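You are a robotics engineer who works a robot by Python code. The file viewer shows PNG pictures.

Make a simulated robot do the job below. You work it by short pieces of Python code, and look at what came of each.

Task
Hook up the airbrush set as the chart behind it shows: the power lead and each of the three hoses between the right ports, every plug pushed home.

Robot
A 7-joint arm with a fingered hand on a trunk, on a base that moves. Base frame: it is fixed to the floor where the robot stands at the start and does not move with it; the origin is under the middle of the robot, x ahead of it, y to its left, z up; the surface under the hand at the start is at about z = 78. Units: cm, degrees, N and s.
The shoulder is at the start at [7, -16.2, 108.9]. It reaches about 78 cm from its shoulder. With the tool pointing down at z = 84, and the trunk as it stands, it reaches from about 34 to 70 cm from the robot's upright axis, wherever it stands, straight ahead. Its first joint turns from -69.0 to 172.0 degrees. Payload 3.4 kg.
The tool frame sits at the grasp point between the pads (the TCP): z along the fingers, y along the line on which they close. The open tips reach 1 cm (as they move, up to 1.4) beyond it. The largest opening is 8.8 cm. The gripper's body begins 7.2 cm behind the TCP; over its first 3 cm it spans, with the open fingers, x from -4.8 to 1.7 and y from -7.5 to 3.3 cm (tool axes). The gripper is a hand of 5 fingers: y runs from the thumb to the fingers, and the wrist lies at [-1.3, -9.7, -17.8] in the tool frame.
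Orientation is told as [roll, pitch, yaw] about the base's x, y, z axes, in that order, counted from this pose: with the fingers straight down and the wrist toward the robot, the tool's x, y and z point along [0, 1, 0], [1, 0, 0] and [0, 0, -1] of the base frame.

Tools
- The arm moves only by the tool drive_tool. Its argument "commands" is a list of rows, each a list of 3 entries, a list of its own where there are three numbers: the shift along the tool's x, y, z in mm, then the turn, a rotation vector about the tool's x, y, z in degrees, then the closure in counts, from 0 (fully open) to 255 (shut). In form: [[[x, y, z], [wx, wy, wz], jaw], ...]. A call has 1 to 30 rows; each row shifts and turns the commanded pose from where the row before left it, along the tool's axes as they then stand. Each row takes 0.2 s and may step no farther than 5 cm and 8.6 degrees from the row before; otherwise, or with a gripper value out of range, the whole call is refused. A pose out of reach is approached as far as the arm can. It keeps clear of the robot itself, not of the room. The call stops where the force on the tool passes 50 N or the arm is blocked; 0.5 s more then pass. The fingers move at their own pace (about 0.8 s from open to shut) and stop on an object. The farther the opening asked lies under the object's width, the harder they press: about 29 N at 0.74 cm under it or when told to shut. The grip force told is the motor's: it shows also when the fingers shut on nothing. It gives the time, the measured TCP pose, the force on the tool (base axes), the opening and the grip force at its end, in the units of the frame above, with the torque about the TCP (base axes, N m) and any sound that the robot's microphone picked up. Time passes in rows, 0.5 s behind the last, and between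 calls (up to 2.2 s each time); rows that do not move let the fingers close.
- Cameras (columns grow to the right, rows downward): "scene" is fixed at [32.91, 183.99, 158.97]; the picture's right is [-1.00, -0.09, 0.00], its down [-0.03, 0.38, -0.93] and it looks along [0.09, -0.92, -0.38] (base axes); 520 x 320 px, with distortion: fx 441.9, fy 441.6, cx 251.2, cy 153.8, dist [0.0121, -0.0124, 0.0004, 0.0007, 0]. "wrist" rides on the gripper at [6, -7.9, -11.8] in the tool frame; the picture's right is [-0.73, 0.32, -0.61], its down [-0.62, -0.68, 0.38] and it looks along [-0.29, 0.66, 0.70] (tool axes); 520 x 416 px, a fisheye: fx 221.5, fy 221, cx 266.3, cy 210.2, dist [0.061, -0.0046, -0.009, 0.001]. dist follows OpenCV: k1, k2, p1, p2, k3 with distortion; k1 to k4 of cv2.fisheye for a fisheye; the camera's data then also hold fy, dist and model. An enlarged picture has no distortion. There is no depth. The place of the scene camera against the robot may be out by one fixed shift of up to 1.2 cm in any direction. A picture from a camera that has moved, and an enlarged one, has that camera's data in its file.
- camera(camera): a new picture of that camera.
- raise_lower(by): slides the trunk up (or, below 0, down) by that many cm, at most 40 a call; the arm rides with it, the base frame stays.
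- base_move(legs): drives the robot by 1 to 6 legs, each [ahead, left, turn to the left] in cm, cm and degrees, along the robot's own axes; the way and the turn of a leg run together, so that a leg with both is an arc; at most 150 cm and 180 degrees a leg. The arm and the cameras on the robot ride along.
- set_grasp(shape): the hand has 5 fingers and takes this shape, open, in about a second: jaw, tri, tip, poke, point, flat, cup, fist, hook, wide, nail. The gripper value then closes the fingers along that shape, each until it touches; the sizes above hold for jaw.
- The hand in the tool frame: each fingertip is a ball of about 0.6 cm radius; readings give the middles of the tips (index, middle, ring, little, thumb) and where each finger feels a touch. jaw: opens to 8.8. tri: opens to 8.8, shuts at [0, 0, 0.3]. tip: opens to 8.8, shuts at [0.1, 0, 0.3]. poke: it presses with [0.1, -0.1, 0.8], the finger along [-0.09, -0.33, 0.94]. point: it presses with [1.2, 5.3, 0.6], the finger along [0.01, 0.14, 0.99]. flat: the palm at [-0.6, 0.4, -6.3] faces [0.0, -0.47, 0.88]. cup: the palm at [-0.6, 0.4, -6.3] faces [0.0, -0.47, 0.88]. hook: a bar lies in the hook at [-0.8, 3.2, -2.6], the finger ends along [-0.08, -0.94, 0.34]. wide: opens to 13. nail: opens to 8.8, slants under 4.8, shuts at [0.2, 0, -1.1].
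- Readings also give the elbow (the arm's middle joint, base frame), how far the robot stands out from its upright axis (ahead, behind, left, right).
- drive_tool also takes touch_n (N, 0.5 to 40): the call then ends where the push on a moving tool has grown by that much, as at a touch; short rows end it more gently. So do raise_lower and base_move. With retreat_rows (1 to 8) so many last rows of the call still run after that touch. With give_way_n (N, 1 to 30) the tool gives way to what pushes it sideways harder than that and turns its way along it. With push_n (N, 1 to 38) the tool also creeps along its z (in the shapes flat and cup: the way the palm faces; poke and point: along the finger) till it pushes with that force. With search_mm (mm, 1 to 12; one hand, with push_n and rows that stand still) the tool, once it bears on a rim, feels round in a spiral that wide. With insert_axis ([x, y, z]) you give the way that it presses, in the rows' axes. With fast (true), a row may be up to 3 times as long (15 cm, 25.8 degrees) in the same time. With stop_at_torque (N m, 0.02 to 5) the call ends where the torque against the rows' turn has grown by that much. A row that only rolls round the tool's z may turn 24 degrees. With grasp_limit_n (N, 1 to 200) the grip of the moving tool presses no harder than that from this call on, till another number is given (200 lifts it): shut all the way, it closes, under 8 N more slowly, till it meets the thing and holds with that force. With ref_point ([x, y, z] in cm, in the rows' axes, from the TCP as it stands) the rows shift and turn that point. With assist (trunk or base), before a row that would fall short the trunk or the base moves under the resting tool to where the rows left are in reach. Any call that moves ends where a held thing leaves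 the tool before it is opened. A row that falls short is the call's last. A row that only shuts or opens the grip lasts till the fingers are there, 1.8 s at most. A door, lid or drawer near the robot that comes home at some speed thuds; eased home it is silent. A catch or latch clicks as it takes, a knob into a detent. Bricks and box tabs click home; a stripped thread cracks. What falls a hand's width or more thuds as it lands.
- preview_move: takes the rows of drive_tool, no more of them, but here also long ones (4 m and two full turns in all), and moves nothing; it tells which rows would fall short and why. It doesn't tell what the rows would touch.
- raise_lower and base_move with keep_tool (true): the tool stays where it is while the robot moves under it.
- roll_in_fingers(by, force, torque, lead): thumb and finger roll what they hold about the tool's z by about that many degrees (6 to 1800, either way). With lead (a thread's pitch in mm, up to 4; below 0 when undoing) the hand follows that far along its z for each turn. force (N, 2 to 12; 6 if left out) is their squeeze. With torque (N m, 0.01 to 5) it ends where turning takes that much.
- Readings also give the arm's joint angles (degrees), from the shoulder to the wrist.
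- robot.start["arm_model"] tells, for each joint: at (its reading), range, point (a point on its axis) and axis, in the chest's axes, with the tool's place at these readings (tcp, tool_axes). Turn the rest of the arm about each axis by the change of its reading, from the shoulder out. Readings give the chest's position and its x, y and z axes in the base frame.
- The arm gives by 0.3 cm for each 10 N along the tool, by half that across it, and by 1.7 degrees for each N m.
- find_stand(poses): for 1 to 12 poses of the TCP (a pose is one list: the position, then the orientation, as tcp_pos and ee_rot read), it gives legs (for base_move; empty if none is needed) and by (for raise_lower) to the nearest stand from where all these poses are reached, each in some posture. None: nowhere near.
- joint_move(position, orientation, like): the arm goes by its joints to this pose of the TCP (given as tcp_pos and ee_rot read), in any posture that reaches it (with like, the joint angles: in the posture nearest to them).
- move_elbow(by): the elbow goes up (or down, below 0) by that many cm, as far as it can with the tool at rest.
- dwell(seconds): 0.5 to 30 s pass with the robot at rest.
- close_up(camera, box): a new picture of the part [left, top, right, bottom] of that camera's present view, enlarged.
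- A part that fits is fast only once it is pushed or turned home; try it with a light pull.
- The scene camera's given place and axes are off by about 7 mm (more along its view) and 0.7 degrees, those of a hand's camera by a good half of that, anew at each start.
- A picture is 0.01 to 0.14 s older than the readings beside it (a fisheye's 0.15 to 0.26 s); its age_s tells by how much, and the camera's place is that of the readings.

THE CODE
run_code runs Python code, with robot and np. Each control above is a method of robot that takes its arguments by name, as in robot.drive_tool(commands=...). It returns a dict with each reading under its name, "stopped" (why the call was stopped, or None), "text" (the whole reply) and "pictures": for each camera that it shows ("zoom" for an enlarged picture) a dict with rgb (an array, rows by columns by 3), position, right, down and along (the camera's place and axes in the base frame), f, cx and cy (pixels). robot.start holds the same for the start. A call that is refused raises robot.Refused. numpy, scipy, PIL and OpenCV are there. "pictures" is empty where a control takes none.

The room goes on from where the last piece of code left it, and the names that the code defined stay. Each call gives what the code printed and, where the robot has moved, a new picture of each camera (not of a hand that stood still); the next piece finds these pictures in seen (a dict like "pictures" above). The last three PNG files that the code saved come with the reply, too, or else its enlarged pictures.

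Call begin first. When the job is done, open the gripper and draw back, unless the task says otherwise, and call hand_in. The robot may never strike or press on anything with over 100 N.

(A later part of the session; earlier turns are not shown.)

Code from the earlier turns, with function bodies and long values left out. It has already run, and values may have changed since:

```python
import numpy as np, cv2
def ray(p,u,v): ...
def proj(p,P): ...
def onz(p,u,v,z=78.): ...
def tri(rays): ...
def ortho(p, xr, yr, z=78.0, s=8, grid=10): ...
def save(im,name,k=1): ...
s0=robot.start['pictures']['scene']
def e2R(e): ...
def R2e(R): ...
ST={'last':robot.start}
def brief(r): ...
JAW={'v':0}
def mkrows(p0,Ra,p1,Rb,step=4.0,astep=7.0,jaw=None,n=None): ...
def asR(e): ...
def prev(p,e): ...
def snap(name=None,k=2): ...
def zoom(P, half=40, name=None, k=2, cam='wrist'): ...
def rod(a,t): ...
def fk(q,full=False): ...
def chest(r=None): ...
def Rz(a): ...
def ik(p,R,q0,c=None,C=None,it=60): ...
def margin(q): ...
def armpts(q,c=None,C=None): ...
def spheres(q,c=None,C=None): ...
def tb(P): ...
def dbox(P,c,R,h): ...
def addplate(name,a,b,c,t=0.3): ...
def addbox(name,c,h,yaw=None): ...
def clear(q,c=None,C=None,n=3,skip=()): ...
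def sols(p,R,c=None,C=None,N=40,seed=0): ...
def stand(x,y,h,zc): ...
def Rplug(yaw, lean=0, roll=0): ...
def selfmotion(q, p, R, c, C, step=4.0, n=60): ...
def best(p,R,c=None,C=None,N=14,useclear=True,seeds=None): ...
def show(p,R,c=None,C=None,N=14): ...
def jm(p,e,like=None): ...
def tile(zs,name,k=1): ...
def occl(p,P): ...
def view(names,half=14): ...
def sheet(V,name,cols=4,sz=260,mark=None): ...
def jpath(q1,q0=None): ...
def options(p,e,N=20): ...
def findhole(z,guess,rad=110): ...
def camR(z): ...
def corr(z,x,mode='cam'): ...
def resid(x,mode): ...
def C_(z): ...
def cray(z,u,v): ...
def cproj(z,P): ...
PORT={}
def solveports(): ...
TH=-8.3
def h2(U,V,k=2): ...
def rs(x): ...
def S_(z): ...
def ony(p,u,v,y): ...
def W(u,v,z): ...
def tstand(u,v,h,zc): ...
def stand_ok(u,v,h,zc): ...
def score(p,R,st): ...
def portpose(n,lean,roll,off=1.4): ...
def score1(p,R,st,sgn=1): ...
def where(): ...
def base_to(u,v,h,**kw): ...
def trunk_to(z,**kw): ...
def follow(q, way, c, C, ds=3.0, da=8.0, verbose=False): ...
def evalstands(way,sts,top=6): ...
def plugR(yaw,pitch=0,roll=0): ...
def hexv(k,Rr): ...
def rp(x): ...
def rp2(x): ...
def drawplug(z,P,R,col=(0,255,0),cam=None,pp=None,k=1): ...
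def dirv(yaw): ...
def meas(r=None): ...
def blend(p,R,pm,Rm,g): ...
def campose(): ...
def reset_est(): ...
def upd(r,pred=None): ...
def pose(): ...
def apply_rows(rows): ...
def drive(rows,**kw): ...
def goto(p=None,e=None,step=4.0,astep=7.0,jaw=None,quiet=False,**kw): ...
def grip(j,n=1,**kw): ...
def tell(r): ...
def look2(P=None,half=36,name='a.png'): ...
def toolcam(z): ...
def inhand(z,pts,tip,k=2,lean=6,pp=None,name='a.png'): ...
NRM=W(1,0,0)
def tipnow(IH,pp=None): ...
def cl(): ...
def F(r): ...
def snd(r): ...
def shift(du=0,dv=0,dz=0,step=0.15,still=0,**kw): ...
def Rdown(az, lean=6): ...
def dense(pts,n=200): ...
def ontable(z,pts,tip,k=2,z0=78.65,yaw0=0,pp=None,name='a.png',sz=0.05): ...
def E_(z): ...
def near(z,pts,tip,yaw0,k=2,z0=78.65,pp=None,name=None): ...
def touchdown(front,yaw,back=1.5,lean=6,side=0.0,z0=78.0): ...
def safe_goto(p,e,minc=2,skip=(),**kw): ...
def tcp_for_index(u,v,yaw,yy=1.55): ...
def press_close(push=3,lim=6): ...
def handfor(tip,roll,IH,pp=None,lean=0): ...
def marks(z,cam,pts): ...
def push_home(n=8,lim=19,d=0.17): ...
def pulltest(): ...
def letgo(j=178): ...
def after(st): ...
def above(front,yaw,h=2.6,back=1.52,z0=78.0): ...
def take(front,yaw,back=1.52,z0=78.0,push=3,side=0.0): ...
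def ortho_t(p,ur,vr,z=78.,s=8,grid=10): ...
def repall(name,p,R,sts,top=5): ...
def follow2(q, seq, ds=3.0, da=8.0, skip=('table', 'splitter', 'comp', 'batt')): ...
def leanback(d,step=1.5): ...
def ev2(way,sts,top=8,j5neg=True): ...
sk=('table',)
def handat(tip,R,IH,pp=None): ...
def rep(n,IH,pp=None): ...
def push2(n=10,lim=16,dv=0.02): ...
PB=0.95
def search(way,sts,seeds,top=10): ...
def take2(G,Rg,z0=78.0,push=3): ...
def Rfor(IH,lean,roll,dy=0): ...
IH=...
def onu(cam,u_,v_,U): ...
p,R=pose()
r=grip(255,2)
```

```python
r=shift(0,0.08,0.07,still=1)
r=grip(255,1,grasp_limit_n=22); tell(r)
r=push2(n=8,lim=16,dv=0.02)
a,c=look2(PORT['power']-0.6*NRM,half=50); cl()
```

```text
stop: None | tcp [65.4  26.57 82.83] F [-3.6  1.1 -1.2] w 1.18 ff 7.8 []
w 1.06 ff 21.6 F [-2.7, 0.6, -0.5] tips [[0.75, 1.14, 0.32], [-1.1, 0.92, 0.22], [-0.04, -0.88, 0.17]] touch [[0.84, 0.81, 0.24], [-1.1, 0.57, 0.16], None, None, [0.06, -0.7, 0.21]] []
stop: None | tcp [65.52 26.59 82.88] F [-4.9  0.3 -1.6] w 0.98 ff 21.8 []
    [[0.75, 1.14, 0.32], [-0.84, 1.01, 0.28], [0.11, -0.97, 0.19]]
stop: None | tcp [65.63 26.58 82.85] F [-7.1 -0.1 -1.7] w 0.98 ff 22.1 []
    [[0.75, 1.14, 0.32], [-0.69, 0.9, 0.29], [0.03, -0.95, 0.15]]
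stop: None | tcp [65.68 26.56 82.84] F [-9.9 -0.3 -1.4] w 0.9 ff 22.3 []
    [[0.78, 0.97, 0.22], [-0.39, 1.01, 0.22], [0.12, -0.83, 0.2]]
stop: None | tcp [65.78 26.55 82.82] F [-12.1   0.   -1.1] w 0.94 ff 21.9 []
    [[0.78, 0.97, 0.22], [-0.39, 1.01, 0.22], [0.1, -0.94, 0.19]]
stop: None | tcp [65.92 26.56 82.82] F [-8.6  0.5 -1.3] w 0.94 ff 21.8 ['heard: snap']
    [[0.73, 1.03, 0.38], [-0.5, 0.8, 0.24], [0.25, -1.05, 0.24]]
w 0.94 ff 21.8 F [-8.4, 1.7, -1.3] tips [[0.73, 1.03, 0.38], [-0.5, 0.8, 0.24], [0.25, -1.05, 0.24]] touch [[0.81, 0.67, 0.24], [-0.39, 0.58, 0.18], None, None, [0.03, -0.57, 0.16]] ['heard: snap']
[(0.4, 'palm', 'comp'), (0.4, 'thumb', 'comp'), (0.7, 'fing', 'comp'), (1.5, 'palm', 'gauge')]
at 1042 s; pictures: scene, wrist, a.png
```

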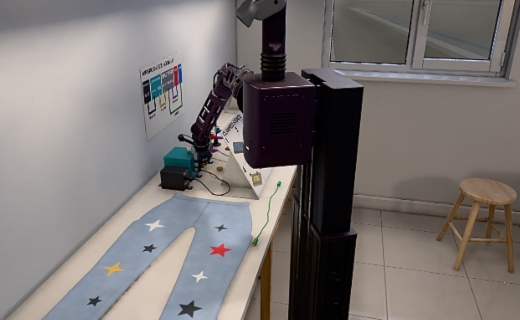

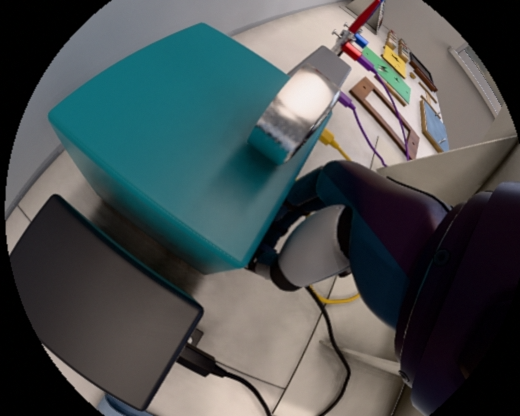

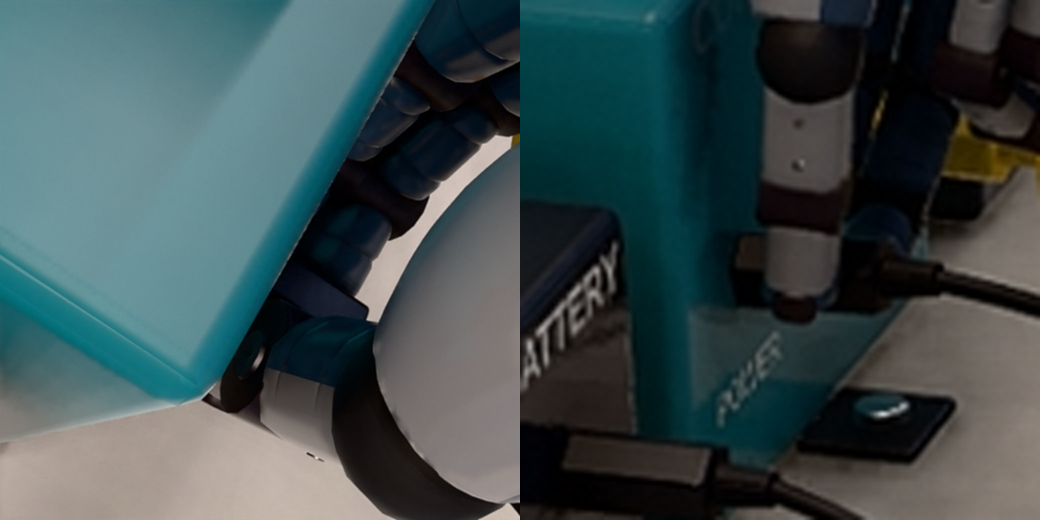

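```python
ok=pulltest()
r=letgo(188)
r=shift(-0.6,0,1.0,step=0.4,touch_n=5); cl()
p,R=pose(); r=goto(p+[0,0,1],Rplug(TH,4,18),step=0.5,astep=2); cl()
r=trunk_to(ST['last']['chest position'][2]+15,touch_n=6); cl()
z1=zoom(tuple(proj(S_(s0),W(61,26,82))),half=45,cam='scene',name='b.png')
w=snap('w.png')
```

```text
stop: None | tcp [65.87 26.53 82.82] F [-6.   1.2 -1.1] w 1.03 ff 16.2 []
stop: None | tcp [65.81 26.53 82.83] F [-2.6  1.1 -1.5] w 1.03 ff 16.8 []
stop: None | tcp [65.75 26.53 82.84] F [ 1.5  1.2 -2.5] w 1.02 ff 16.0 []
stop: None | tcp [65.69 26.54 82.85] F [ 3.2  1.4 -2.2] w 1.02 ff 16.0 []
holds
stop: None | tcp [65.84 26.54 82.87] F [ 1.1  2.5 -0.9] w 1.02 ff 15.9 []
w 2.44 ff 0.0 F [0.9, -0.4, 0.1] tips [[0.72, 1.61, 0.29], [-0.69, 1.75, 0.37], [-0.02, -1.79, 0.21]] touch None []
stop: None | tcp [65.33 26.56 82.88] F [0.1 0.3 0.5] w 2.44 ff 0.1 []
t 1052.1 stop None pos [68.34, 16.78, 85.82] rot [9.3, 13.6, -96.9] F [-0.3, 0.4, -0.2] T [0.06, 0.02, -0.03] w 2.44 ff 0.0
   q [41.9, 96.9, -102.3, 85.9, -120.7, 33.4, -42.8] elb [51.04, 26.63, 127.23] base [31.7, 70.39, 16.6] chest [31.8, 69.86, 126.85]
stop: None | tcp [64.57 26.3  86.88] F [0.4 0.2 0.3] w 2.44 ff 0.0 []
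[(2.5, 'fing', 'comp'), (2.9, 'palm', 'gauge'), (3.3, 'fing', 'gauge'), (3.3, 'thumb', 'comp')]
t 1054.3 stop None pos [67.81, 16.81, 87.86] rot [3.8, 17.7, -98.4] F [-0.1, 0.3, 0.0] T [-0.01, 0.01, 0.0] w 2.44 ff 0.1
   q [42.2, 99.4, -98.3, 84.2, -103.0, 37.6, -62.6] elb [50.17, 26.91, 128.37] base [31.7, 70.39, 16.6] chest [31.81, 69.84, 126.85]
[(2.5, 'palm', 'gauge'), (2.7, 'fing', 'comp'), (3.0, 'fing', 'gauge'), (3.1, 'thumb', 'gauge')]
t 1064.4 stop None pos [67.69, 16.73, 102.9] rot [3.8, 17.7, -98.4] F [-0.4, 0.1, -0.5] T [-0.05, 0.02, 0.02] w 2.44 ff 0.0
   q [49.6, 99.4, -104.2, 84.1, -104.2, 38.8, -62.9] elb [49.86, 26.37, 143.35] base [31.7, 70.39, 16.6] chest [31.9, 69.75, 141.95]
[(8.8, 'fing', 'sign'), (9.1, 'palm', 'sign'), (11.2, 'flange', 'sign'), (11.7, 'thumb', 'sign')]
at 1064 s; pictures: scene, wrist, b.png, w.png
```

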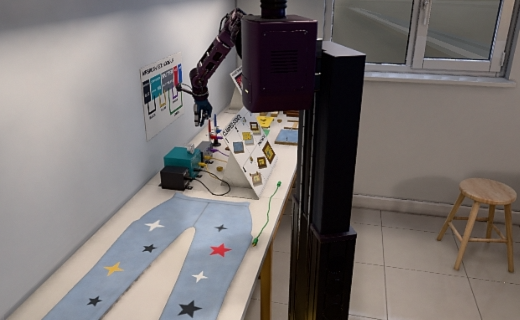

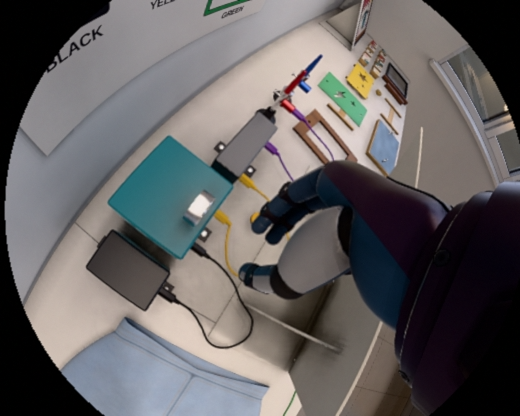

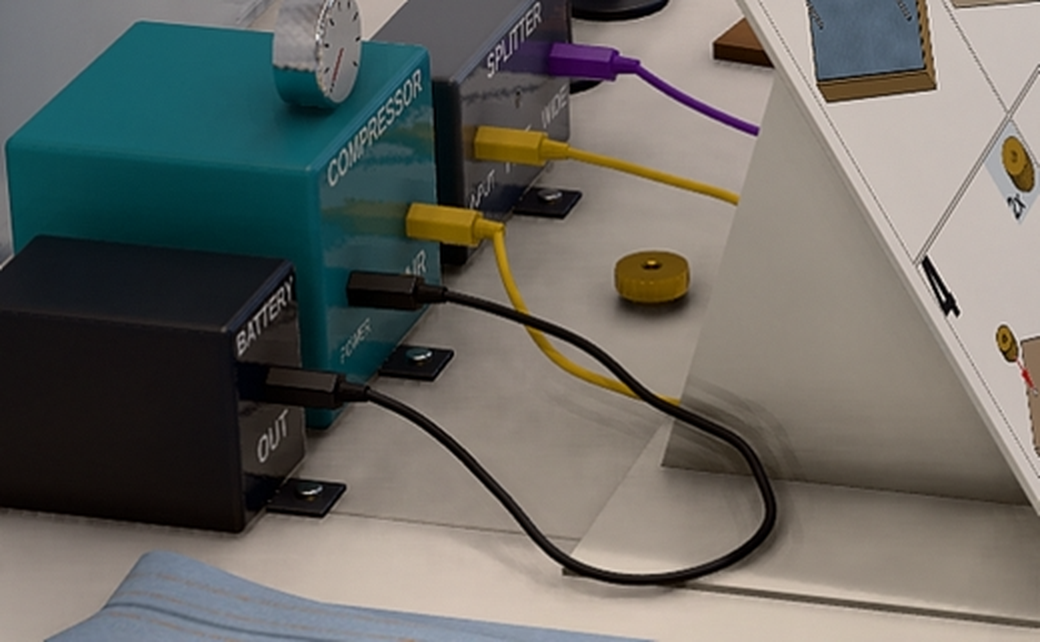

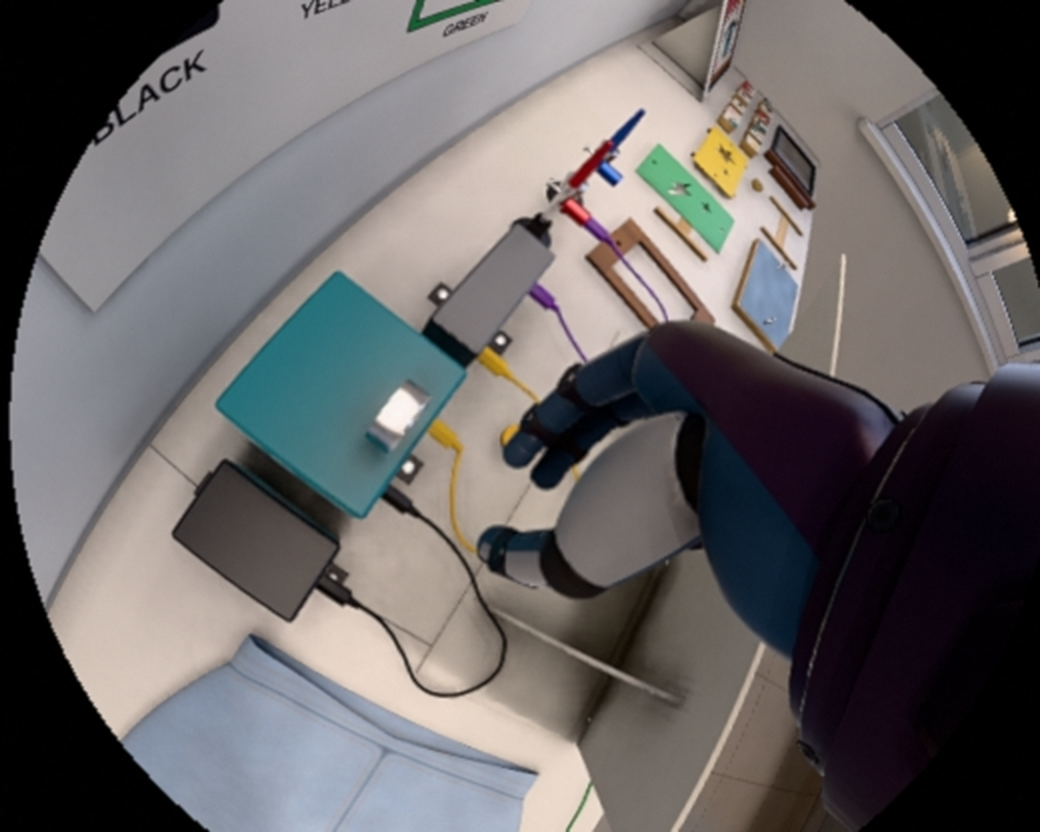

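```python
r=safe_goto(W(63,40,101),Rplug(TH,4,22),step=2.5); cl()
r=base_to(18,86,18,keep_tool=True)
r=safe_goto(W(60,54,97),Rplug(TH+20,0,18),step=2.5,astep=5)
r=trunk_to(134,keep_tool=True)
r=base_to(11,106,-5,keep_tool=True); cl()
r=trunk_to(129)
r=safe_goto(W(55,66,89),Rplug(TH+75,0,5),step=2.0,astep=5,skip=sk)
r=base_to(-12,107,-5); print(tb(pose()[0]))
r=trunk_to(124); print(tb(pose()[0]))
zb=zoom(W(31.4,68.4,78.7),half=50,name='a.png')
```

```text
t 1066.2 stop None pos [68.06, 30.56, 101.06] rot [4.2, 22.0, -98.3] F [0.5, -1.2, 0.0] T [0.03, -0.01, 0.01] w 2.44 ff 0.1
   q [48.3, 96.1, -101.0, 107.3, -123.7, 48.6, -31.6] elb [51.48, 26.84, 142.0] base [31.7, 70.39, 16.6] chest [31.91, 69.79, 141.95]
[(6.7, 'palm', 'sign'), (6.8, 'fing', 'sign'), (8.8, 'flange', 'sign'), (9.7, 'thumb', 'sign')]
t 1070.6 stop None pos [68.34, 30.6, 100.9] rot [3.7, 22.2, -98.4] F [0.2, -0.2, 0.2] T [0.0, 0.01, 0.01] w 2.44 ff 0.1
   q [48.3, 88.6, -94.8, 78.4, -101.0, 44.5, -68.8] elb [47.8, 37.93, 139.56] base [30.14, 82.3, 9.8] chest [30.27, 82.15, 141.97]
   stand [ 17.9  85.8  18.1 142. ]
t 1072.7 stop None pos [67.3, 44.88, 97.01] rot [0.1, 18.1, -78.5] F [0.0, -0.2, 0.1] T [-0.03, 0.02, 0.04] w 2.44 ff 0.1
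   q [44.9, 81.1, -94.7, 102.1, -132.7, 55.5, -47.5] elb [50.14, 39.22, 136.57] base [30.14, 82.3, 9.8] chest [30.18, 82.19, 141.93]
t 1074.6 stop None pos [67.27, 44.9, 97.06] rot [0.2, 18.0, -78.3] F [-0.5, 0.8, -0.8] T [-0.02, -0.01, -0.04] w 2.44 ff 0.1
   q [53.1, 90.9, -91.5, 113.9, -126.1, 65.1, -53.6] elb [47.16, 37.53, 133.15] base [30.14, 82.3, 9.8] chest [30.14, 82.15, 134.24]
t 1083.1 stop None pos [67.18, 44.76, 97.0] rot [-0.2, 18.0, -78.6] F [-0.5, -0.4, 0.5] T [-0.05, 0.04, 0.0] w 2.44 ff 0.1
   q [69.8, 52.8, -91.3, 46.4, -105.7, 60.0, -113.3] elb [43.13, 59.3, 126.24] base [26.4, 103.47, -12.9] chest [26.2, 103.26, 133.6]
   stand [ 11.2 106.2  -4.6 133.6]
[(11.4, 'palm', 'sign'), (12.8, 'fing', 'sign'), (14.2, 'flange', 'sign'), (16.9, 'thumb', 'sign')]
t 1084.3 stop None pos [67.18, 44.76, 92.5] rot [-0.2, 18.0, -78.6] F [-0.8, 0.0, -0.7] T [-0.02, 0.03, -0.03] w 2.44 ff 0.0
   q [70.1, 52.9, -91.8, 46.5, -105.4, 60.0, -113.3] elb [43.39, 59.37, 121.72] base [26.4, 103.47, -12.9] chest [26.15, 103.31, 128.88]
t 1087.2 stop None pos [63.9, 57.41, 88.93] rot [-0.1, 5.0, -23.4] F [-0.3, -0.1, 0.1] T [-0.01, 0.02, 0.0] w 2.44 ff 0.0
   q [62.0, 69.4, -97.4, 93.7, -138.0, 36.7, -116.8] elb [34.61, 56.3, 122.07] base [26.4, 103.47, -12.9] chest [26.11, 103.31, 128.88]
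t 1089.4 stop None pos [41.12, 61.73, 88.89] rot [0.0, 5.0, -23.3] F [0.4, 0.3, -0.2] T [-0.02, 0.0, 0.0] w 2.44 ff 0.0
   q [62.0, 69.4, -97.4, 93.8, -138.0, 36.7, -116.7] elb [11.58, 60.73, 122.11] base [3.43, 107.77, -13.2] chest [3.16, 107.61, 128.9]
   stand [-12.2 107.1  -4.9 128.9]
[31.86914044 66.97631064 88.93347444]
t 1090.5 stop None pos [41.17, 61.71, 84.14] rot [0.0, 5.0, -23.3] F [0.2, -0.6, 0.2] T [-0.03, -0.02, 0.0] w 2.44 ff 0.0
   q [61.5, 69.2, -97.1, 93.4, -138.1, 36.6, -116.8] elb [11.5, 61.07, 117.32] base [3.42, 107.78, -13.2] chest [3.23, 107.5, 124.16]
[31.84652708 66.91936427 84.10026173]
at 1091 s; pictures: scene, wrist, a.png
```

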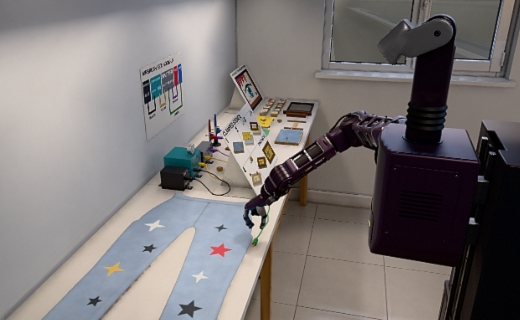

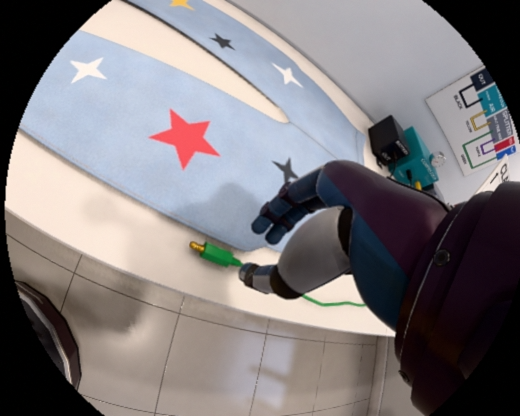

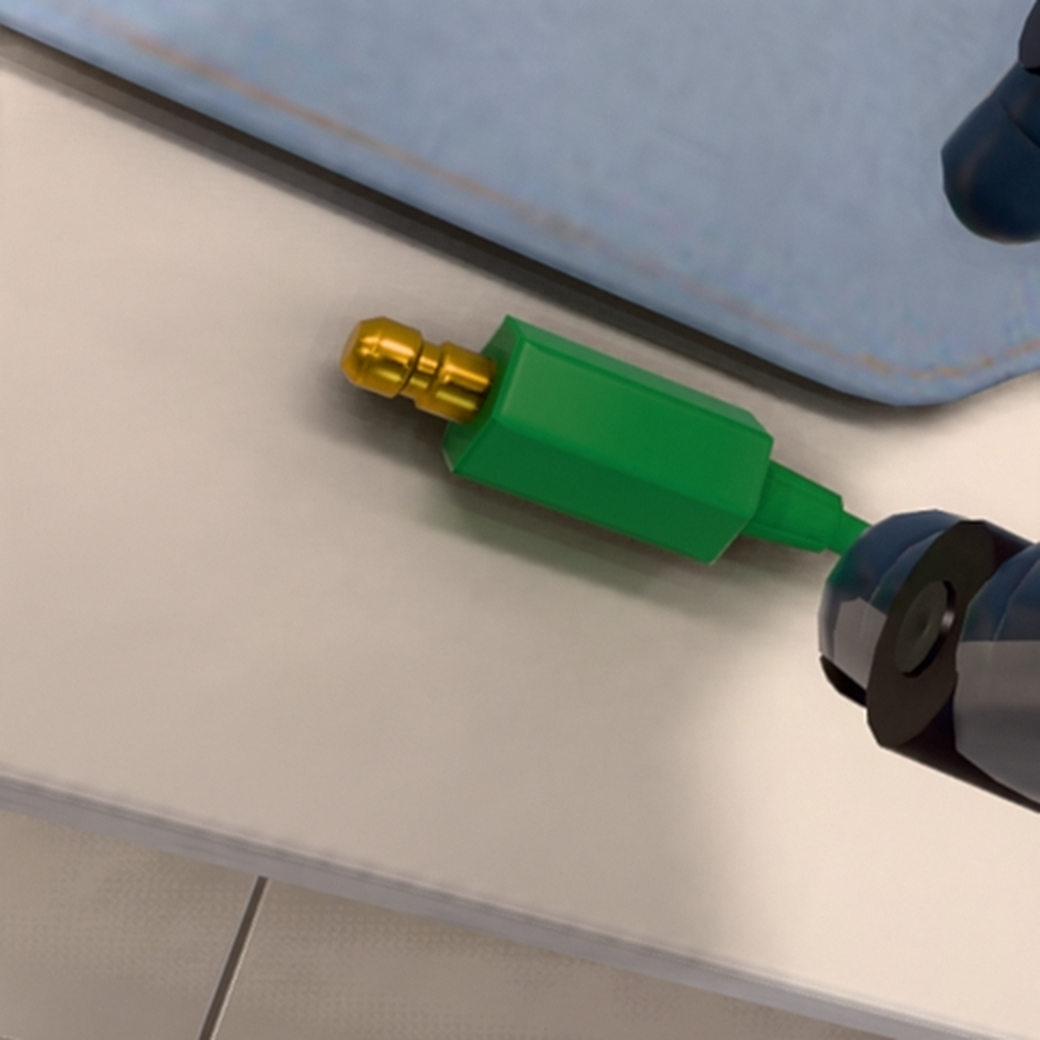

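```python
front,yaw2=near(zb,[(3,0,(508,316)),(2,0,(523,335)),(2,1,(773,437)),(1,0,(493,417)),(1,1,(752,515)),(0,0,(452,471)),(0,1,(711,563))],(350,350),TH+90,z0=78.72,name='a.png')
print('cloth top edge',[np.round(tb(onz(E_(zb),*h2(*uv,2),78.45))[:2],2).tolist() for uv in [(400,200),(600,290),(760,360),(880,405)]])
print('cloth foot',[np.round(tb(onz(E_(zb),*h2(*uv,2),78.0))[:2],2).tolist() for uv in [(400,235),(600,320),(760,390)]])
print('table edge',[np.round(tb(onz(E_(zb),*h2(*uv,2),78.0))[:2],2).tolist() for uv in [(300,850),(700,950)]])
```

```text
front [41.44 63.99 78.75] table [31.76 69.3  78.75] in tool [ 2.28 -0.23  5.39] yaw,pitch,roll [81.1 -1.5  1.7] res [ 0.1  0.7 -0.9  1.2 -0.4 -0.3  0.1  0.1 -0.2 -0.7  0.8  0.5 -0.1  0.2
  0.4 -1.7  0.4 -0.5  0. ]
cloth top edge [[33.25, 70.51], [33.17, 68.47], [33.12, 66.71], [33.16, 65.31]]
cloth foot [[33.11, 70.31], [33.06, 68.24], [33.0, 66.43]]
table edge [[27.94, 69.28], [27.96, 65.55]]
at 1091 s; pictures: a.png
```

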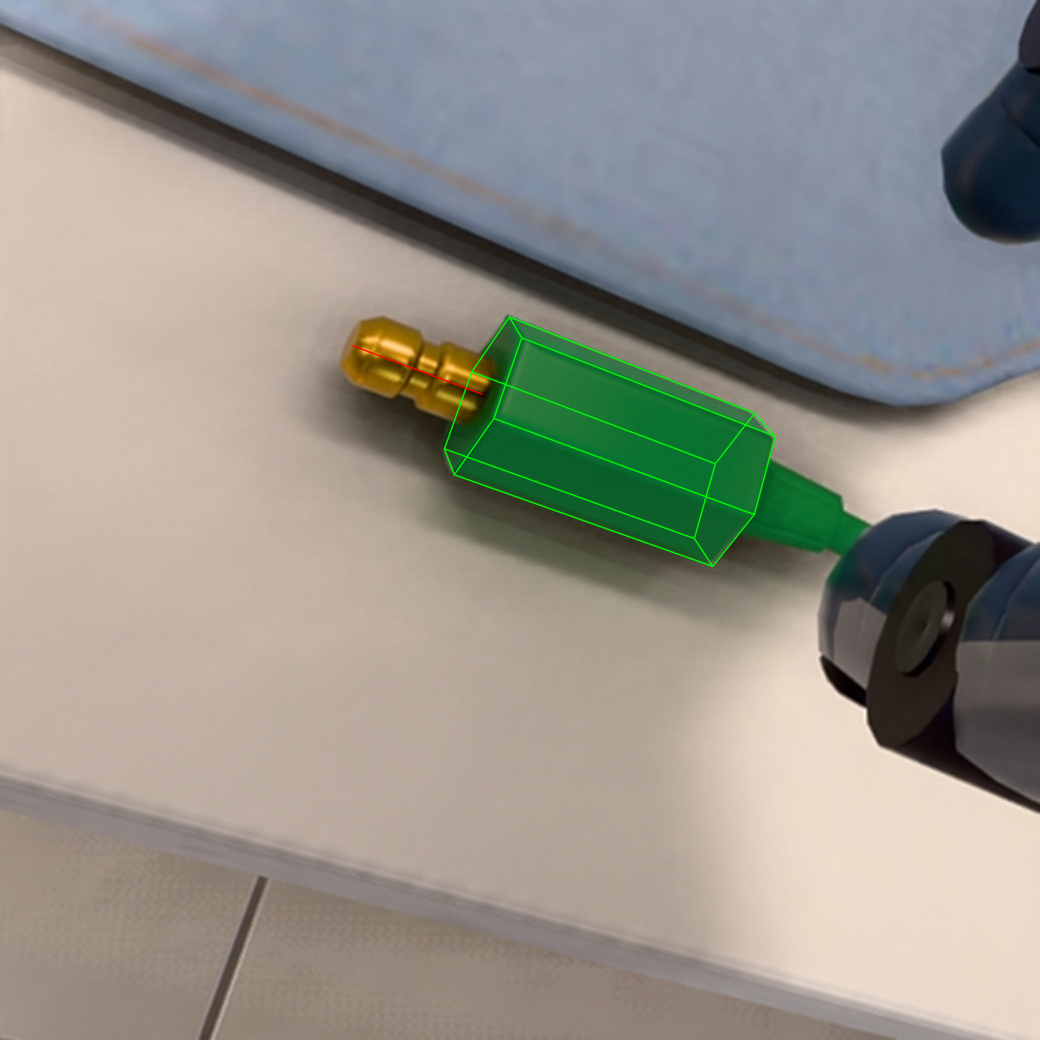

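```python
G=front-1.62*dirv(yaw2); t=tb(G); print(t)
Rg=Rplug(yaw2-2,0,0.3)
r=grip(196,2)
r=safe_goto([G[0],G[1],81.0],Rg,step=0.8,astep=3,skip=sk)
r=goto([G[0],G[1],80.9],Rg,step=0.3,quiet=True)
zb=zoom(front-0.8*dirv(yaw2),half=44,name='b.png')
r=goto([G[0],G[1],79.55],Rg,step=0.15,touch_n=2.5,quiet=True); tell(r)
r=grip(208,2); tell(r)
r=goto(W(30.6,t[1],79.5),Rg,step=0.12,touch_n=3,quiet=True); tell(r); print(tb(pose()[0]))
zb=zoom(W(30.7,68.3,78.7),half=44,name='a.png')
```

```text
[31.74754138 67.68203451 78.75025968]
t 1092.9 stop None pos [41.12, 62.61, 80.92] rot [0.0, 0.5, -10.9] F [0.2, -0.5, 0.3] T [0.01, -0.03, 0.02] w 1.92 ff 0.1
   q [55.9, 67.8, -97.6, 89.1, -146.6, 22.8, -119.9] elb [11.76, 60.74, 115.99] base [3.42, 107.77, -13.2] chest [3.25, 107.49, 124.16]
w 1.92 ff 0.1 F [-0.5, 0.6, 0.4] tips [[0.68, 1.64, 0.25], [-0.73, 1.67, 0.25], [-0.02, -1.63, 0.25]] touch None []
w 1.49 ff 0.1 F [0.1, -0.4, -0.7] tips [[0.65, 1.39, 0.32], [-0.7, 1.25, 0.28], [0.07, -1.15, 0.19]] touch None []
w 1.48 ff 0.1 F [-0.2, -0.4, 0.5] tips [[0.69, 1.43, 0.38], [-0.69, 1.45, 0.42], [0.13, -1.53, 0.31]] touch None []
[30.63439935 67.69926996 79.47567199]
at 1099 s; pictures: scene, wrist, b.png, a.png
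```

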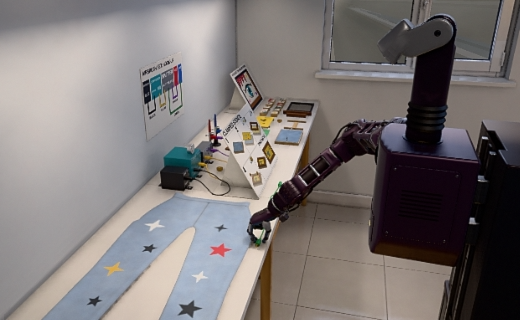

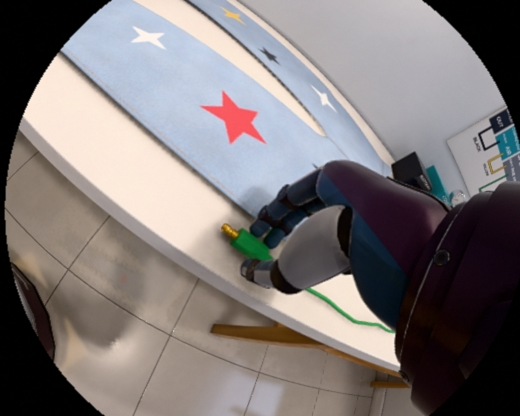

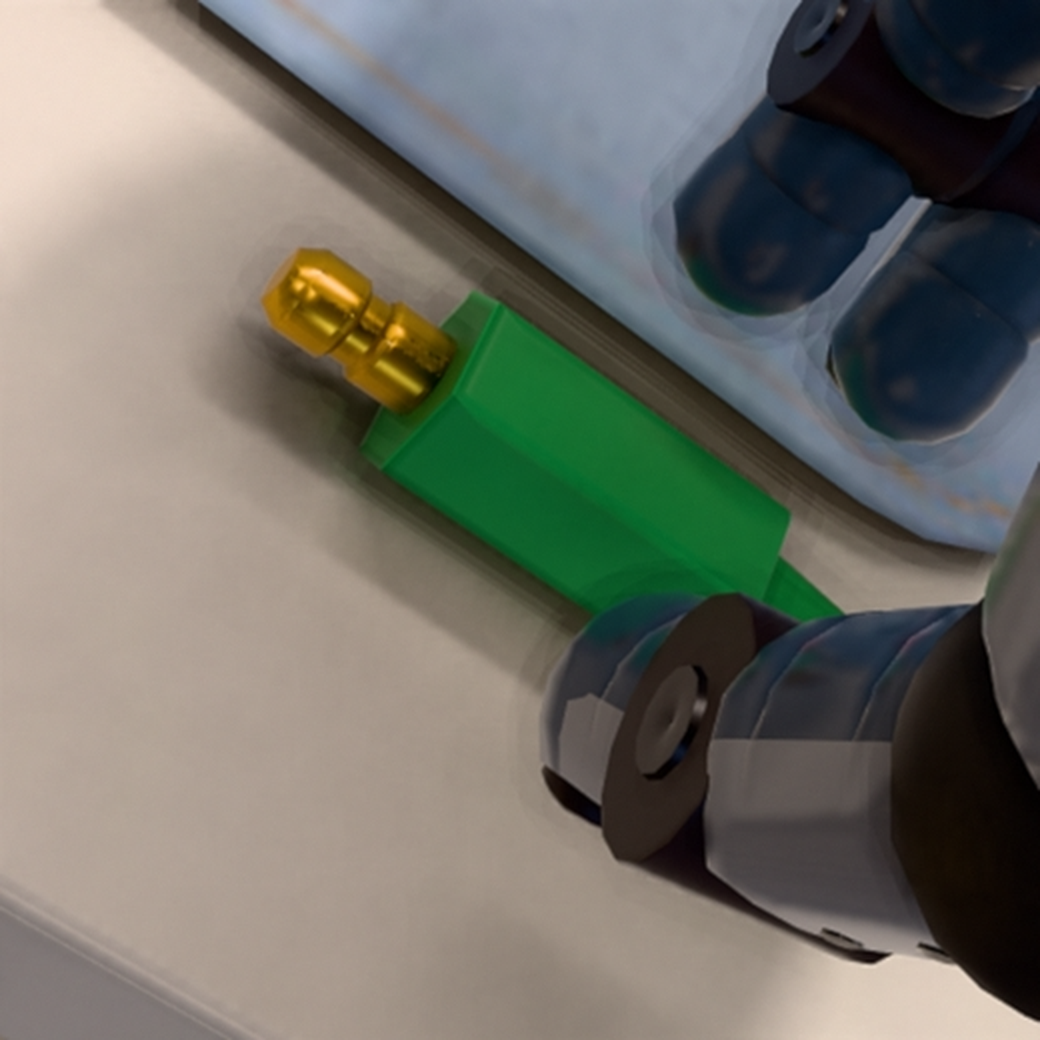

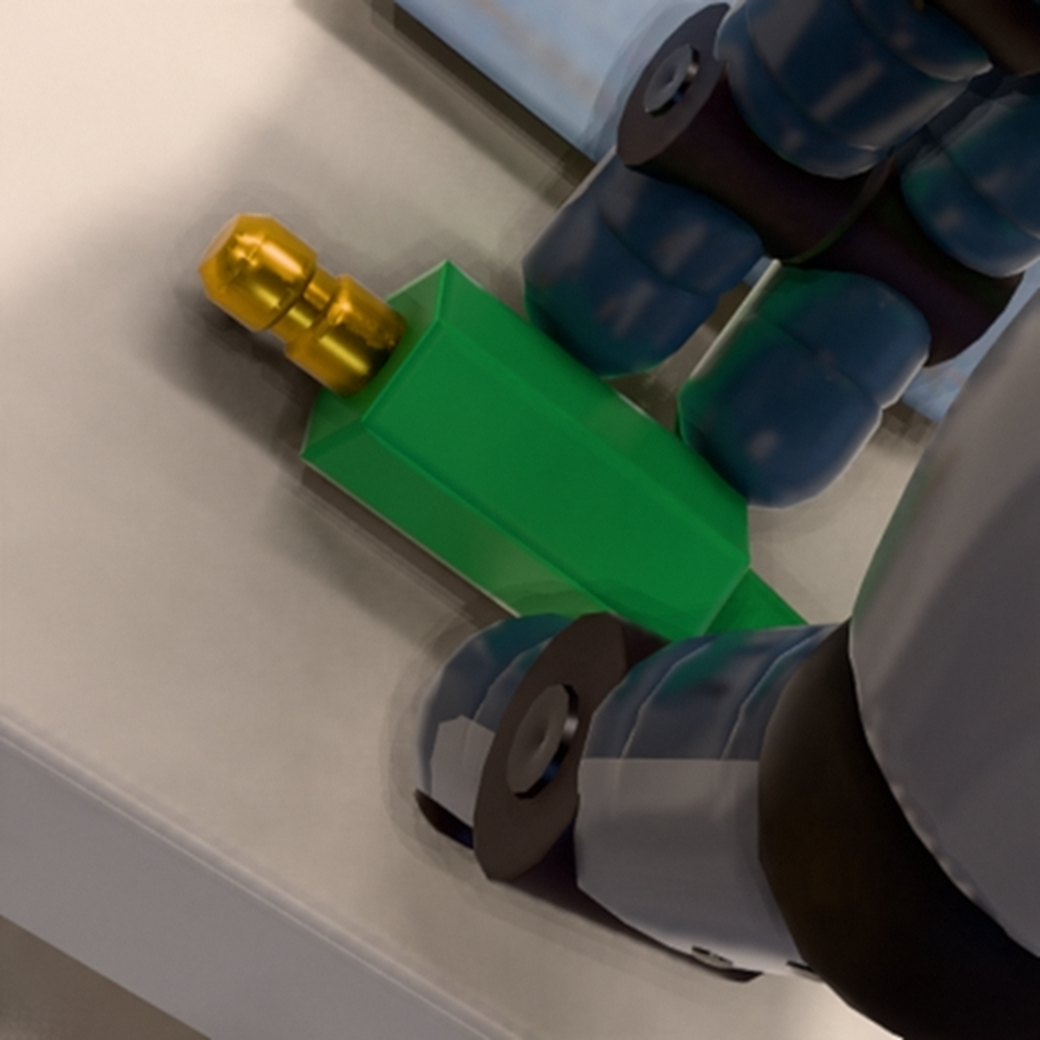

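```python
r=shift(0.12,0.2,0,step=0.12,still=1)
r=shift(0,0,-0.6,step=0.12,touch_n=3); tell(r)
r=drive([[[0,0,0],[0,0,0],JAW['v']]]*6,push_n=8); print(np.round(tb(pose()[0]),2)); tell(r)
r=press_close(8,14); r=drive([[[0,0,0],[0,0,0],255]]*3,push_n=8); tell(r)
r=shift(0,0,0.4,step=0.15,still=2); tell(r)
r=shift(0,0,0.3,step=0.15,still=4); tell(r)
a=zoom(pose()[0]+pose()[1]@[1.0,0,0.4],half=36,name='a.png')
```

```text
stop: None | tcp [30.77 67.89 79.45] F [0.4 0.7 0.3] w 1.47 ff 0.0 []
stop: stopped in row 5: the force on the tool changed by as much as was asked; the commanded pose now lies on the row's line, as far along as the tool got | tcp [30.8  67.99 79.07] F [-1.  -0.   1.4] w 1.67 ff 0.1 []
w 1.67 ff 0.1 F [-1.0, 0.1, 1.4] tips [[0.75, 1.33, 0.27], [-0.71, 1.4, 0.28], [0.13, -1.53, 0.31]] touch [None, [-1.15, 1.32, 1.0], None, None, [0.32, -1.72, 0.96]] []
[30.82 67.93 79.02]
w 1.84 ff 3.8 F [-0.5, -0.4, 8.3] tips [[0.79, 1.49, 0.3], [-0.78, 1.26, 0.32], [0.07, -1.53, 0.15]] touch [None, [-1.1, 1.18, 0.99], None, None, [0.29, -1.8, 0.98]] []
None [30.64 67.98 78.9 ]
w 1.51 ff 14.1 F [-2.1, -0.3, 8.3] tips [[0.66, 1.18, 0.26], [-0.76, 1.11, 0.24], [0.04, -1.06, 0.16]] touch [[0.67, 0.91, 0.34], [-0.7, 0.77, 0.18], None, None, [0.07, -0.88, 0.35]] []
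w 1.53 ff 14.4 F [-2.1, 0.3, 7.6] tips [[0.66, 1.18, 0.26], [-0.76, 1.11, 0.24], [0.04, -1.06, 0.16]] touch [[0.67, 0.94, 0.37], [-0.62, 0.63, 0.21], None, None, [0.09, -0.92, 0.42]] []
stop: None | tcp [30.72 67.97 79.15] F [ 0.2 -0.2  0.2] w 1.48 ff 14.5 []
w 1.48 ff 14.5 F [0.2, -0.2, 0.2] tips [[0.66, 1.18, 0.26], [-0.76, 1.11, 0.24], [0.04, -1.06, 0.16]] touch [[0.66, 0.83, 0.15], [-0.69, 0.69, 0.18], None, None, [-0.04, -0.61, 0.23]] []
stop: None | tcp [30.78 67.97 79.37] F [ 0.3 -0.8 -0.6] w 1.48 ff 14.2 []
w 1.48 ff 14.2 F [0.2, -0.8, -0.6] tips [[0.66, 1.18, 0.26], [-0.76, 1.11, 0.24], [0.04, -1.06, 0.16]] touch [[0.7, 0.75, 0.2], [-0.67, 0.71, 0.14], None, None, [-0.02, -0.69, 0.34]] []
at 1108 s; pictures: scene, wrist, a.png
```

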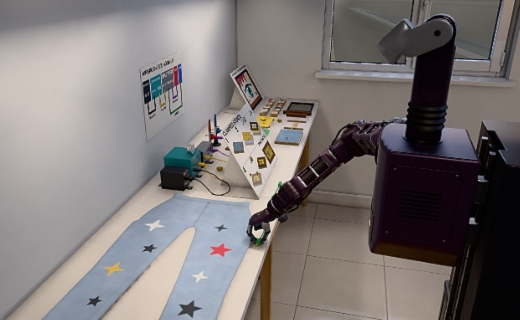

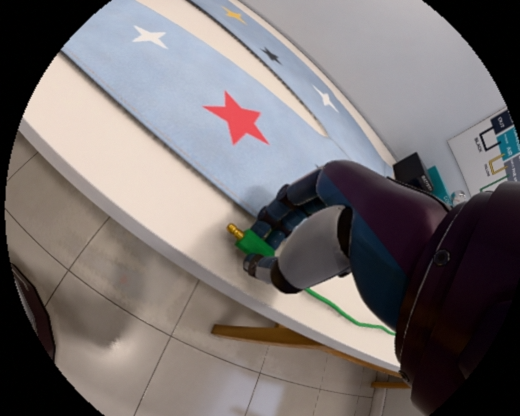

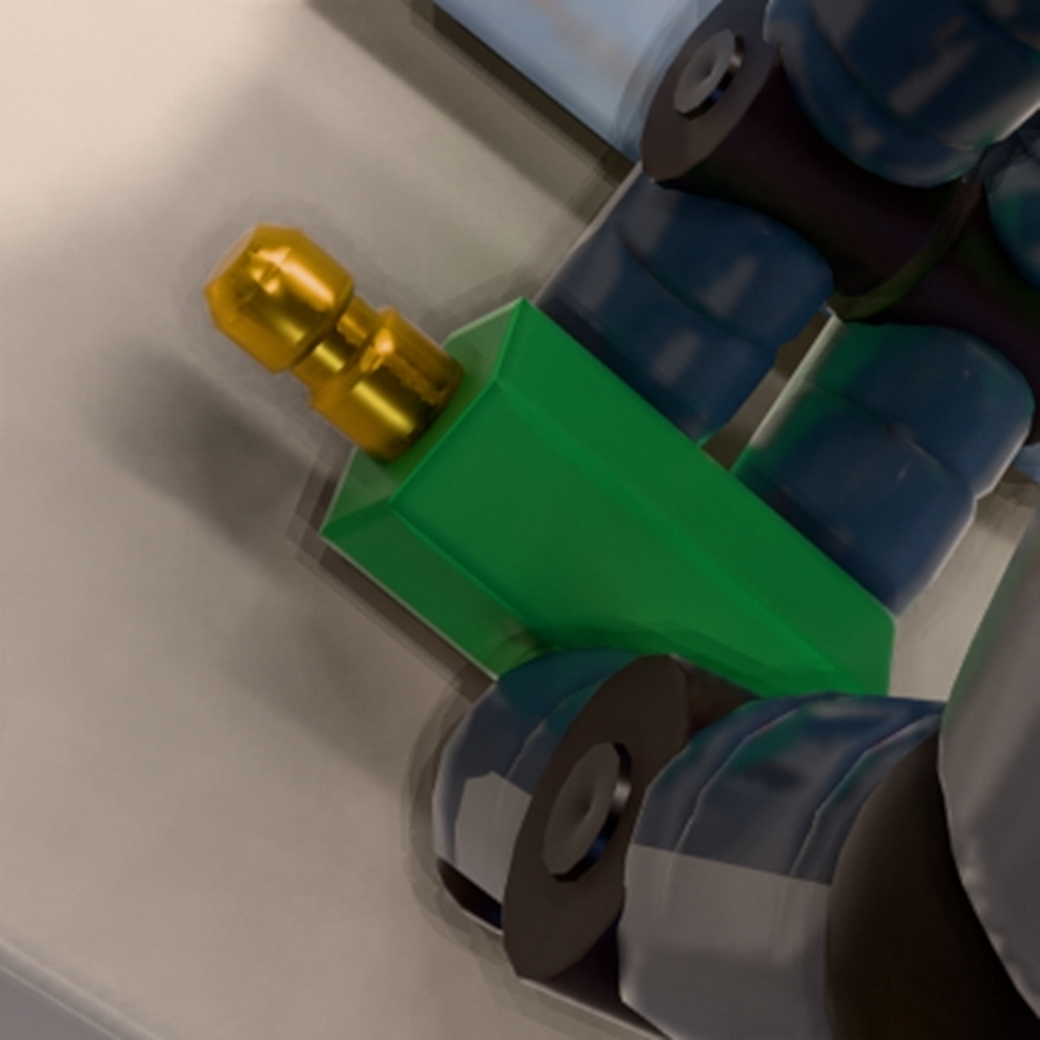

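```python
q0=np.array(ST['last']['joint angles'],float); p0,R0_=pose(); sA=where()
W1=(W(32,67,84),Rplug(TH+82,5,6)); s1=(*sA[:3],144.4); W1b=(W1[0]+[0,0,144.4-sA[3]],W1[1])
W2=(W(33,64,109),Rplug(TH+60,18,22)); W3=(W(33,62,119),Rplug(TH+25,38,32)); W4=(W(33,62,131),Rplug(TH-5,53,35))
for s2,s3 in [((-24,97,15,144.4),(-34,84,36,144.4)),((-28,95,18,144.4),(-36,82,40,144.4))]:
    seq=[(p0,R0_,sA),(*W1,sA),(*W1b,s1),(*W2,s1),(*W2,s2),(*W3,s2),(*W3,s3),(*W4,s3)]
    follow2(q0,seq,skip=('table',)); print()
```

```text
0 [  65   69 -102   88 -120   26 -136] 30 (24.6, 'palm', 'sign')
   1 [  65   69 -102   88 -120   26 -136] 36 (25.0, 'palm', 'sign')
   2 [  69   69  -95   75  -85   43 -143] 29 (25.4, 'palm', 'sign')
   3 [  65   75  -92   72  -87   41 -130] 31 (25.4, 'palm', 'sign')
   4 [ 45  91 -64  92 -98  40 -72] 40 (25.8, 'palm', 'sign')
   5 [ 12 101 -45  88 -97  30 -53] 42 (30.3, 'palm', 'sign')
   6 [   4  117  -31  108 -121   50   19] 30 (31.8, 'fing', 'sign')

   0 [  65   69 -102   88 -120   26 -136] 30 (24.6, 'palm', 'sign')
   1 [  65   69 -102   88 -120   26 -136] 36 (25.0, 'palm', 'sign')
   2 [  69   69  -95   75  -85   43 -143] 29 (25.4, 'palm', 'sign')
   3 [  67   71  -95   63  -82   42 -133] 31 (25.4, 'palm', 'sign')
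   4 [ 61  87 -78  85 -98  42 -73] 39 (25.8, 'palm', 'sign')
   5 [ 16 101 -50  85 -95  30 -53] 39 (30.3, 'palm', 'sign')
   6 [   3  118  -34  104 -119   48   20] 29 (31.8, 'fing', 'sign')
at 1108 s; pictures: none, as the robot has not moved
```

```python
r=safe_goto(*W1,step=0.7,astep=2,skip=sk); tell(r)
r=trunk_to(134,touch_n=10); r=trunk_to(144.4,touch_n=10)
r=safe_goto(*W2,step=0.9,astep=2.5); tell(r)
r=base_to(-26,96,16,keep_tool=True)
z1=zoom(tuple(proj(S_(s0),W(32,50,92))),half=80,cam='scene',name='b.png')
```

```text
t 1109.6 stop None pos [41.35, 61.53, 83.85] rot [4.7, 6.4, -16.4] F [0.6, 0.8, -0.2] T [0.01, 0.01, 0.0] w 1.22 ff 13.6
   q [65.9, 69.3, -103.0, 88.4, -121.2, 26.6, -134.6] elb [12.01, 60.71, 118.08] base [3.42, 107.78, -13.2] chest [3.31, 107.48, 124.21]
w 1.22 ff 13.6 F [0.6, 0.8, -0.2] tips [[0.71, 1.12, 0.28], [-0.84, 1.07, 0.28], [-0.08, -1.07, 0.21]] touch [[0.65, 0.71, 0.31], [-0.81, 0.68, 0.21], None, None, [-0.13, -0.75, 0.28]] []
t 1116.2 stop None pos [41.39, 61.76, 93.51] rot [4.7, 6.4, -16.4] F [-0.4, 0.4, -0.8] T [0.04, -0.01, -0.01] w 1.28 ff 13.8
   q [67.4, 69.3, -104.6, 88.6, -121.2, 26.4, -134.0] elb [12.35, 60.69, 127.77] base [3.42, 107.78, -13.2] chest [3.35, 107.46, 133.8]
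t 1123.4 stop None pos [41.31, 61.65, 104.33] rot [4.7, 6.4, -16.4] F [-0.2, 0.6, 0.6] T [0.01, 0.01, 0.02] w 1.19 ff 14.2
   q [67.8, 69.3, -105.3, 88.6, -121.2, 26.2, -133.8] elb [12.3, 60.52, 138.54] base [3.42, 107.78, -13.2] chest [3.27, 107.55, 144.49]
t 1126.7 stop None pos [41.93, 58.67, 108.94] rot [18.3, 21.6, -37.8] F [-0.8, 0.1, -1.1] T [0.01, -0.01, 0.01] w 1.29 ff 14.3
   q [72.9, 69.5, -100.5, 76.5, -84.6, 41.1, -141.8] elb [12.64, 60.13, 139.84] base [3.42, 107.78, -13.2] chest [3.27, 107.53, 144.49]
w 1.29 ff 14.3 F [-0.8, 0.1, -1.1] tips [[0.7, 1.08, 0.22], [-0.75, 0.97, 0.15], [-0.09, -1.11, 0.18]] touch [[0.8, 0.65, 0.15], [-0.73, 0.68, 0.02], None, None, [-0.02, -0.75, 0.27]] []
t 1134.0 stop None pos [42.0, 58.34, 109.12] rot [17.9, 21.7, -38.3] F [0.4, -0.7, 0.2] T [0.0, 0.02, 0.01] w 1.26 ff 13.8
   q [69.8, 71.8, -98.5, 68.2, -85.7, 40.1, -129.3] elb [12.07, 56.5, 140.27] base [-12.56, 98.65, 7.7] chest [-12.05, 98.2, 144.79]
   stand [-26.7  95.8  16.  144.8]
at 1134 s; pictures: scene, wrist, b.png
```

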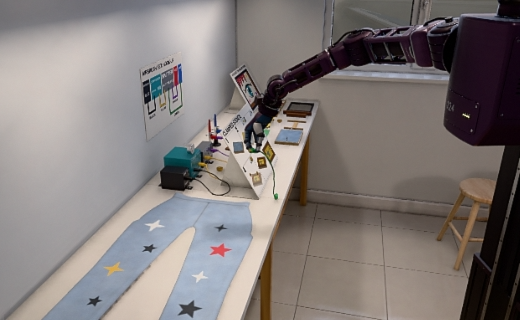

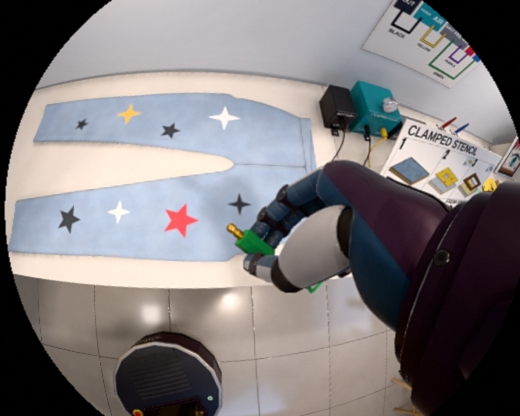

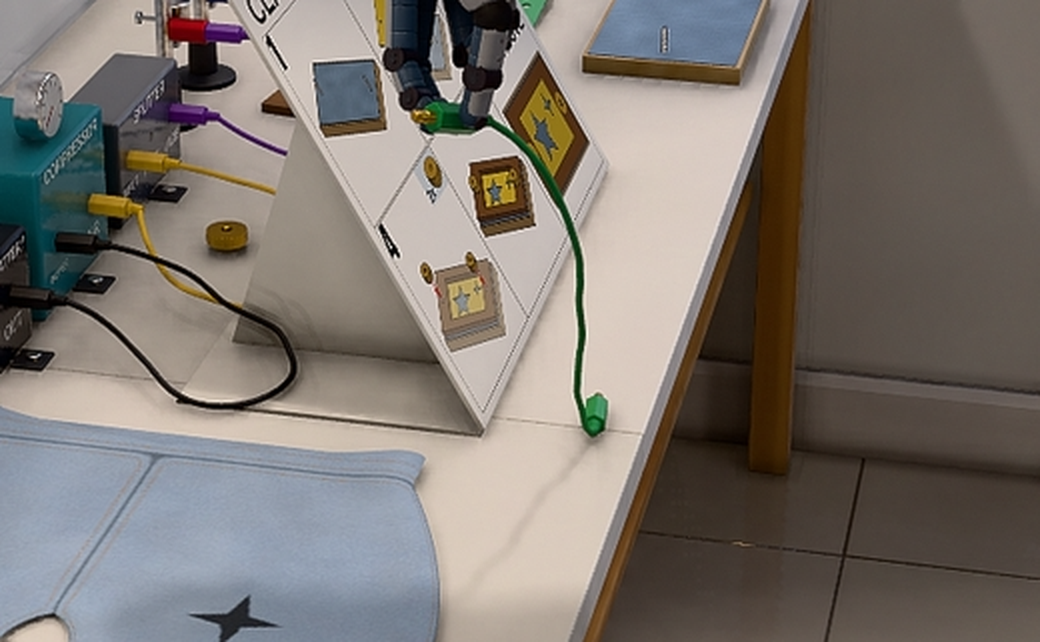

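```python
r=safe_goto(W(34,62,119),W3[1],step=0.9,astep=2.5); tell(r)
r=base_to(-35,83,38,keep_tool=True)
r=safe_goto(W(34,60,131),W4[1],step=0.9,astep=2.5); tell(r)
robot.dwell(seconds=3)
s=robot.camera(camera='scene')['pictures']['scene']; save(s['rgb'],'s.png',2)
```

```text
t 1139.2 stop None pos [42.37, 56.55, 118.92] rot [38.0, 31.7, -73.2] F [0.1, -0.8, 0.2] T [-0.02, -0.02, 0.01] w 1.3 ff 14.4
   q [75.3, 86.3, -93.1, 87.6, -100.1, 41.5, -70.3] elb [5.71, 53.7, 143.64] base [-12.56, 98.66, 7.7] chest [-12.09, 98.18, 144.79]
w 1.3 ff 14.4 F [0.1, -0.8, 0.2] tips [[0.61, 1.21, 0.18], [-0.71, 0.94, 0.24], [0.23, -0.94, 0.22]] touch [[0.68, 0.84, 0.26], [-0.66, 0.64, 0.09], None, None, [0.15, -0.59, 0.2]] []
t 1146.1 stop None pos [42.76, 56.88, 118.97] rot [38.1, 32.0, -73.0] F [0.0, -0.8, -0.2] T [0.0, 0.01, -0.01] w 1.27 ff 13.8
   q [71.7, 96.3, -93.3, 87.0, -104.8, 40.4, -54.4] elb [6.62, 49.01, 144.77] base [-22.28, 87.14, 29.9] chest [-21.91, 86.71, 144.77]
   stand [-34.6  83.   38.2 144.8]
t 1150.2 stop None pos [42.25, 54.69, 130.85] rot [53.2, 34.9, -102.8] F [0.2, -0.7, 0.8] T [-0.05, -0.01, 0.0] w 1.28 ff 14.0
   q [77.0, 100.3, -79.9, 104.7, -129.2, 71.7, -2.2] elb [4.79, 48.35, 145.83] base [-22.28, 87.14, 29.9] chest [-21.93, 86.7, 144.77]
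w 1.28 ff 14.0 F [0.2, -0.7, 0.8] tips [[0.7, 1.15, 0.19], [-0.71, 0.94, 0.24], [0.03, -0.91, 0.19]] touch [[0.72, 0.69, 0.17], [-0.51, 0.64, 0.17], None, None, [0.02, -0.6, 0.19]] []
at 1153 s; pictures: scene, wrist, s.png
```

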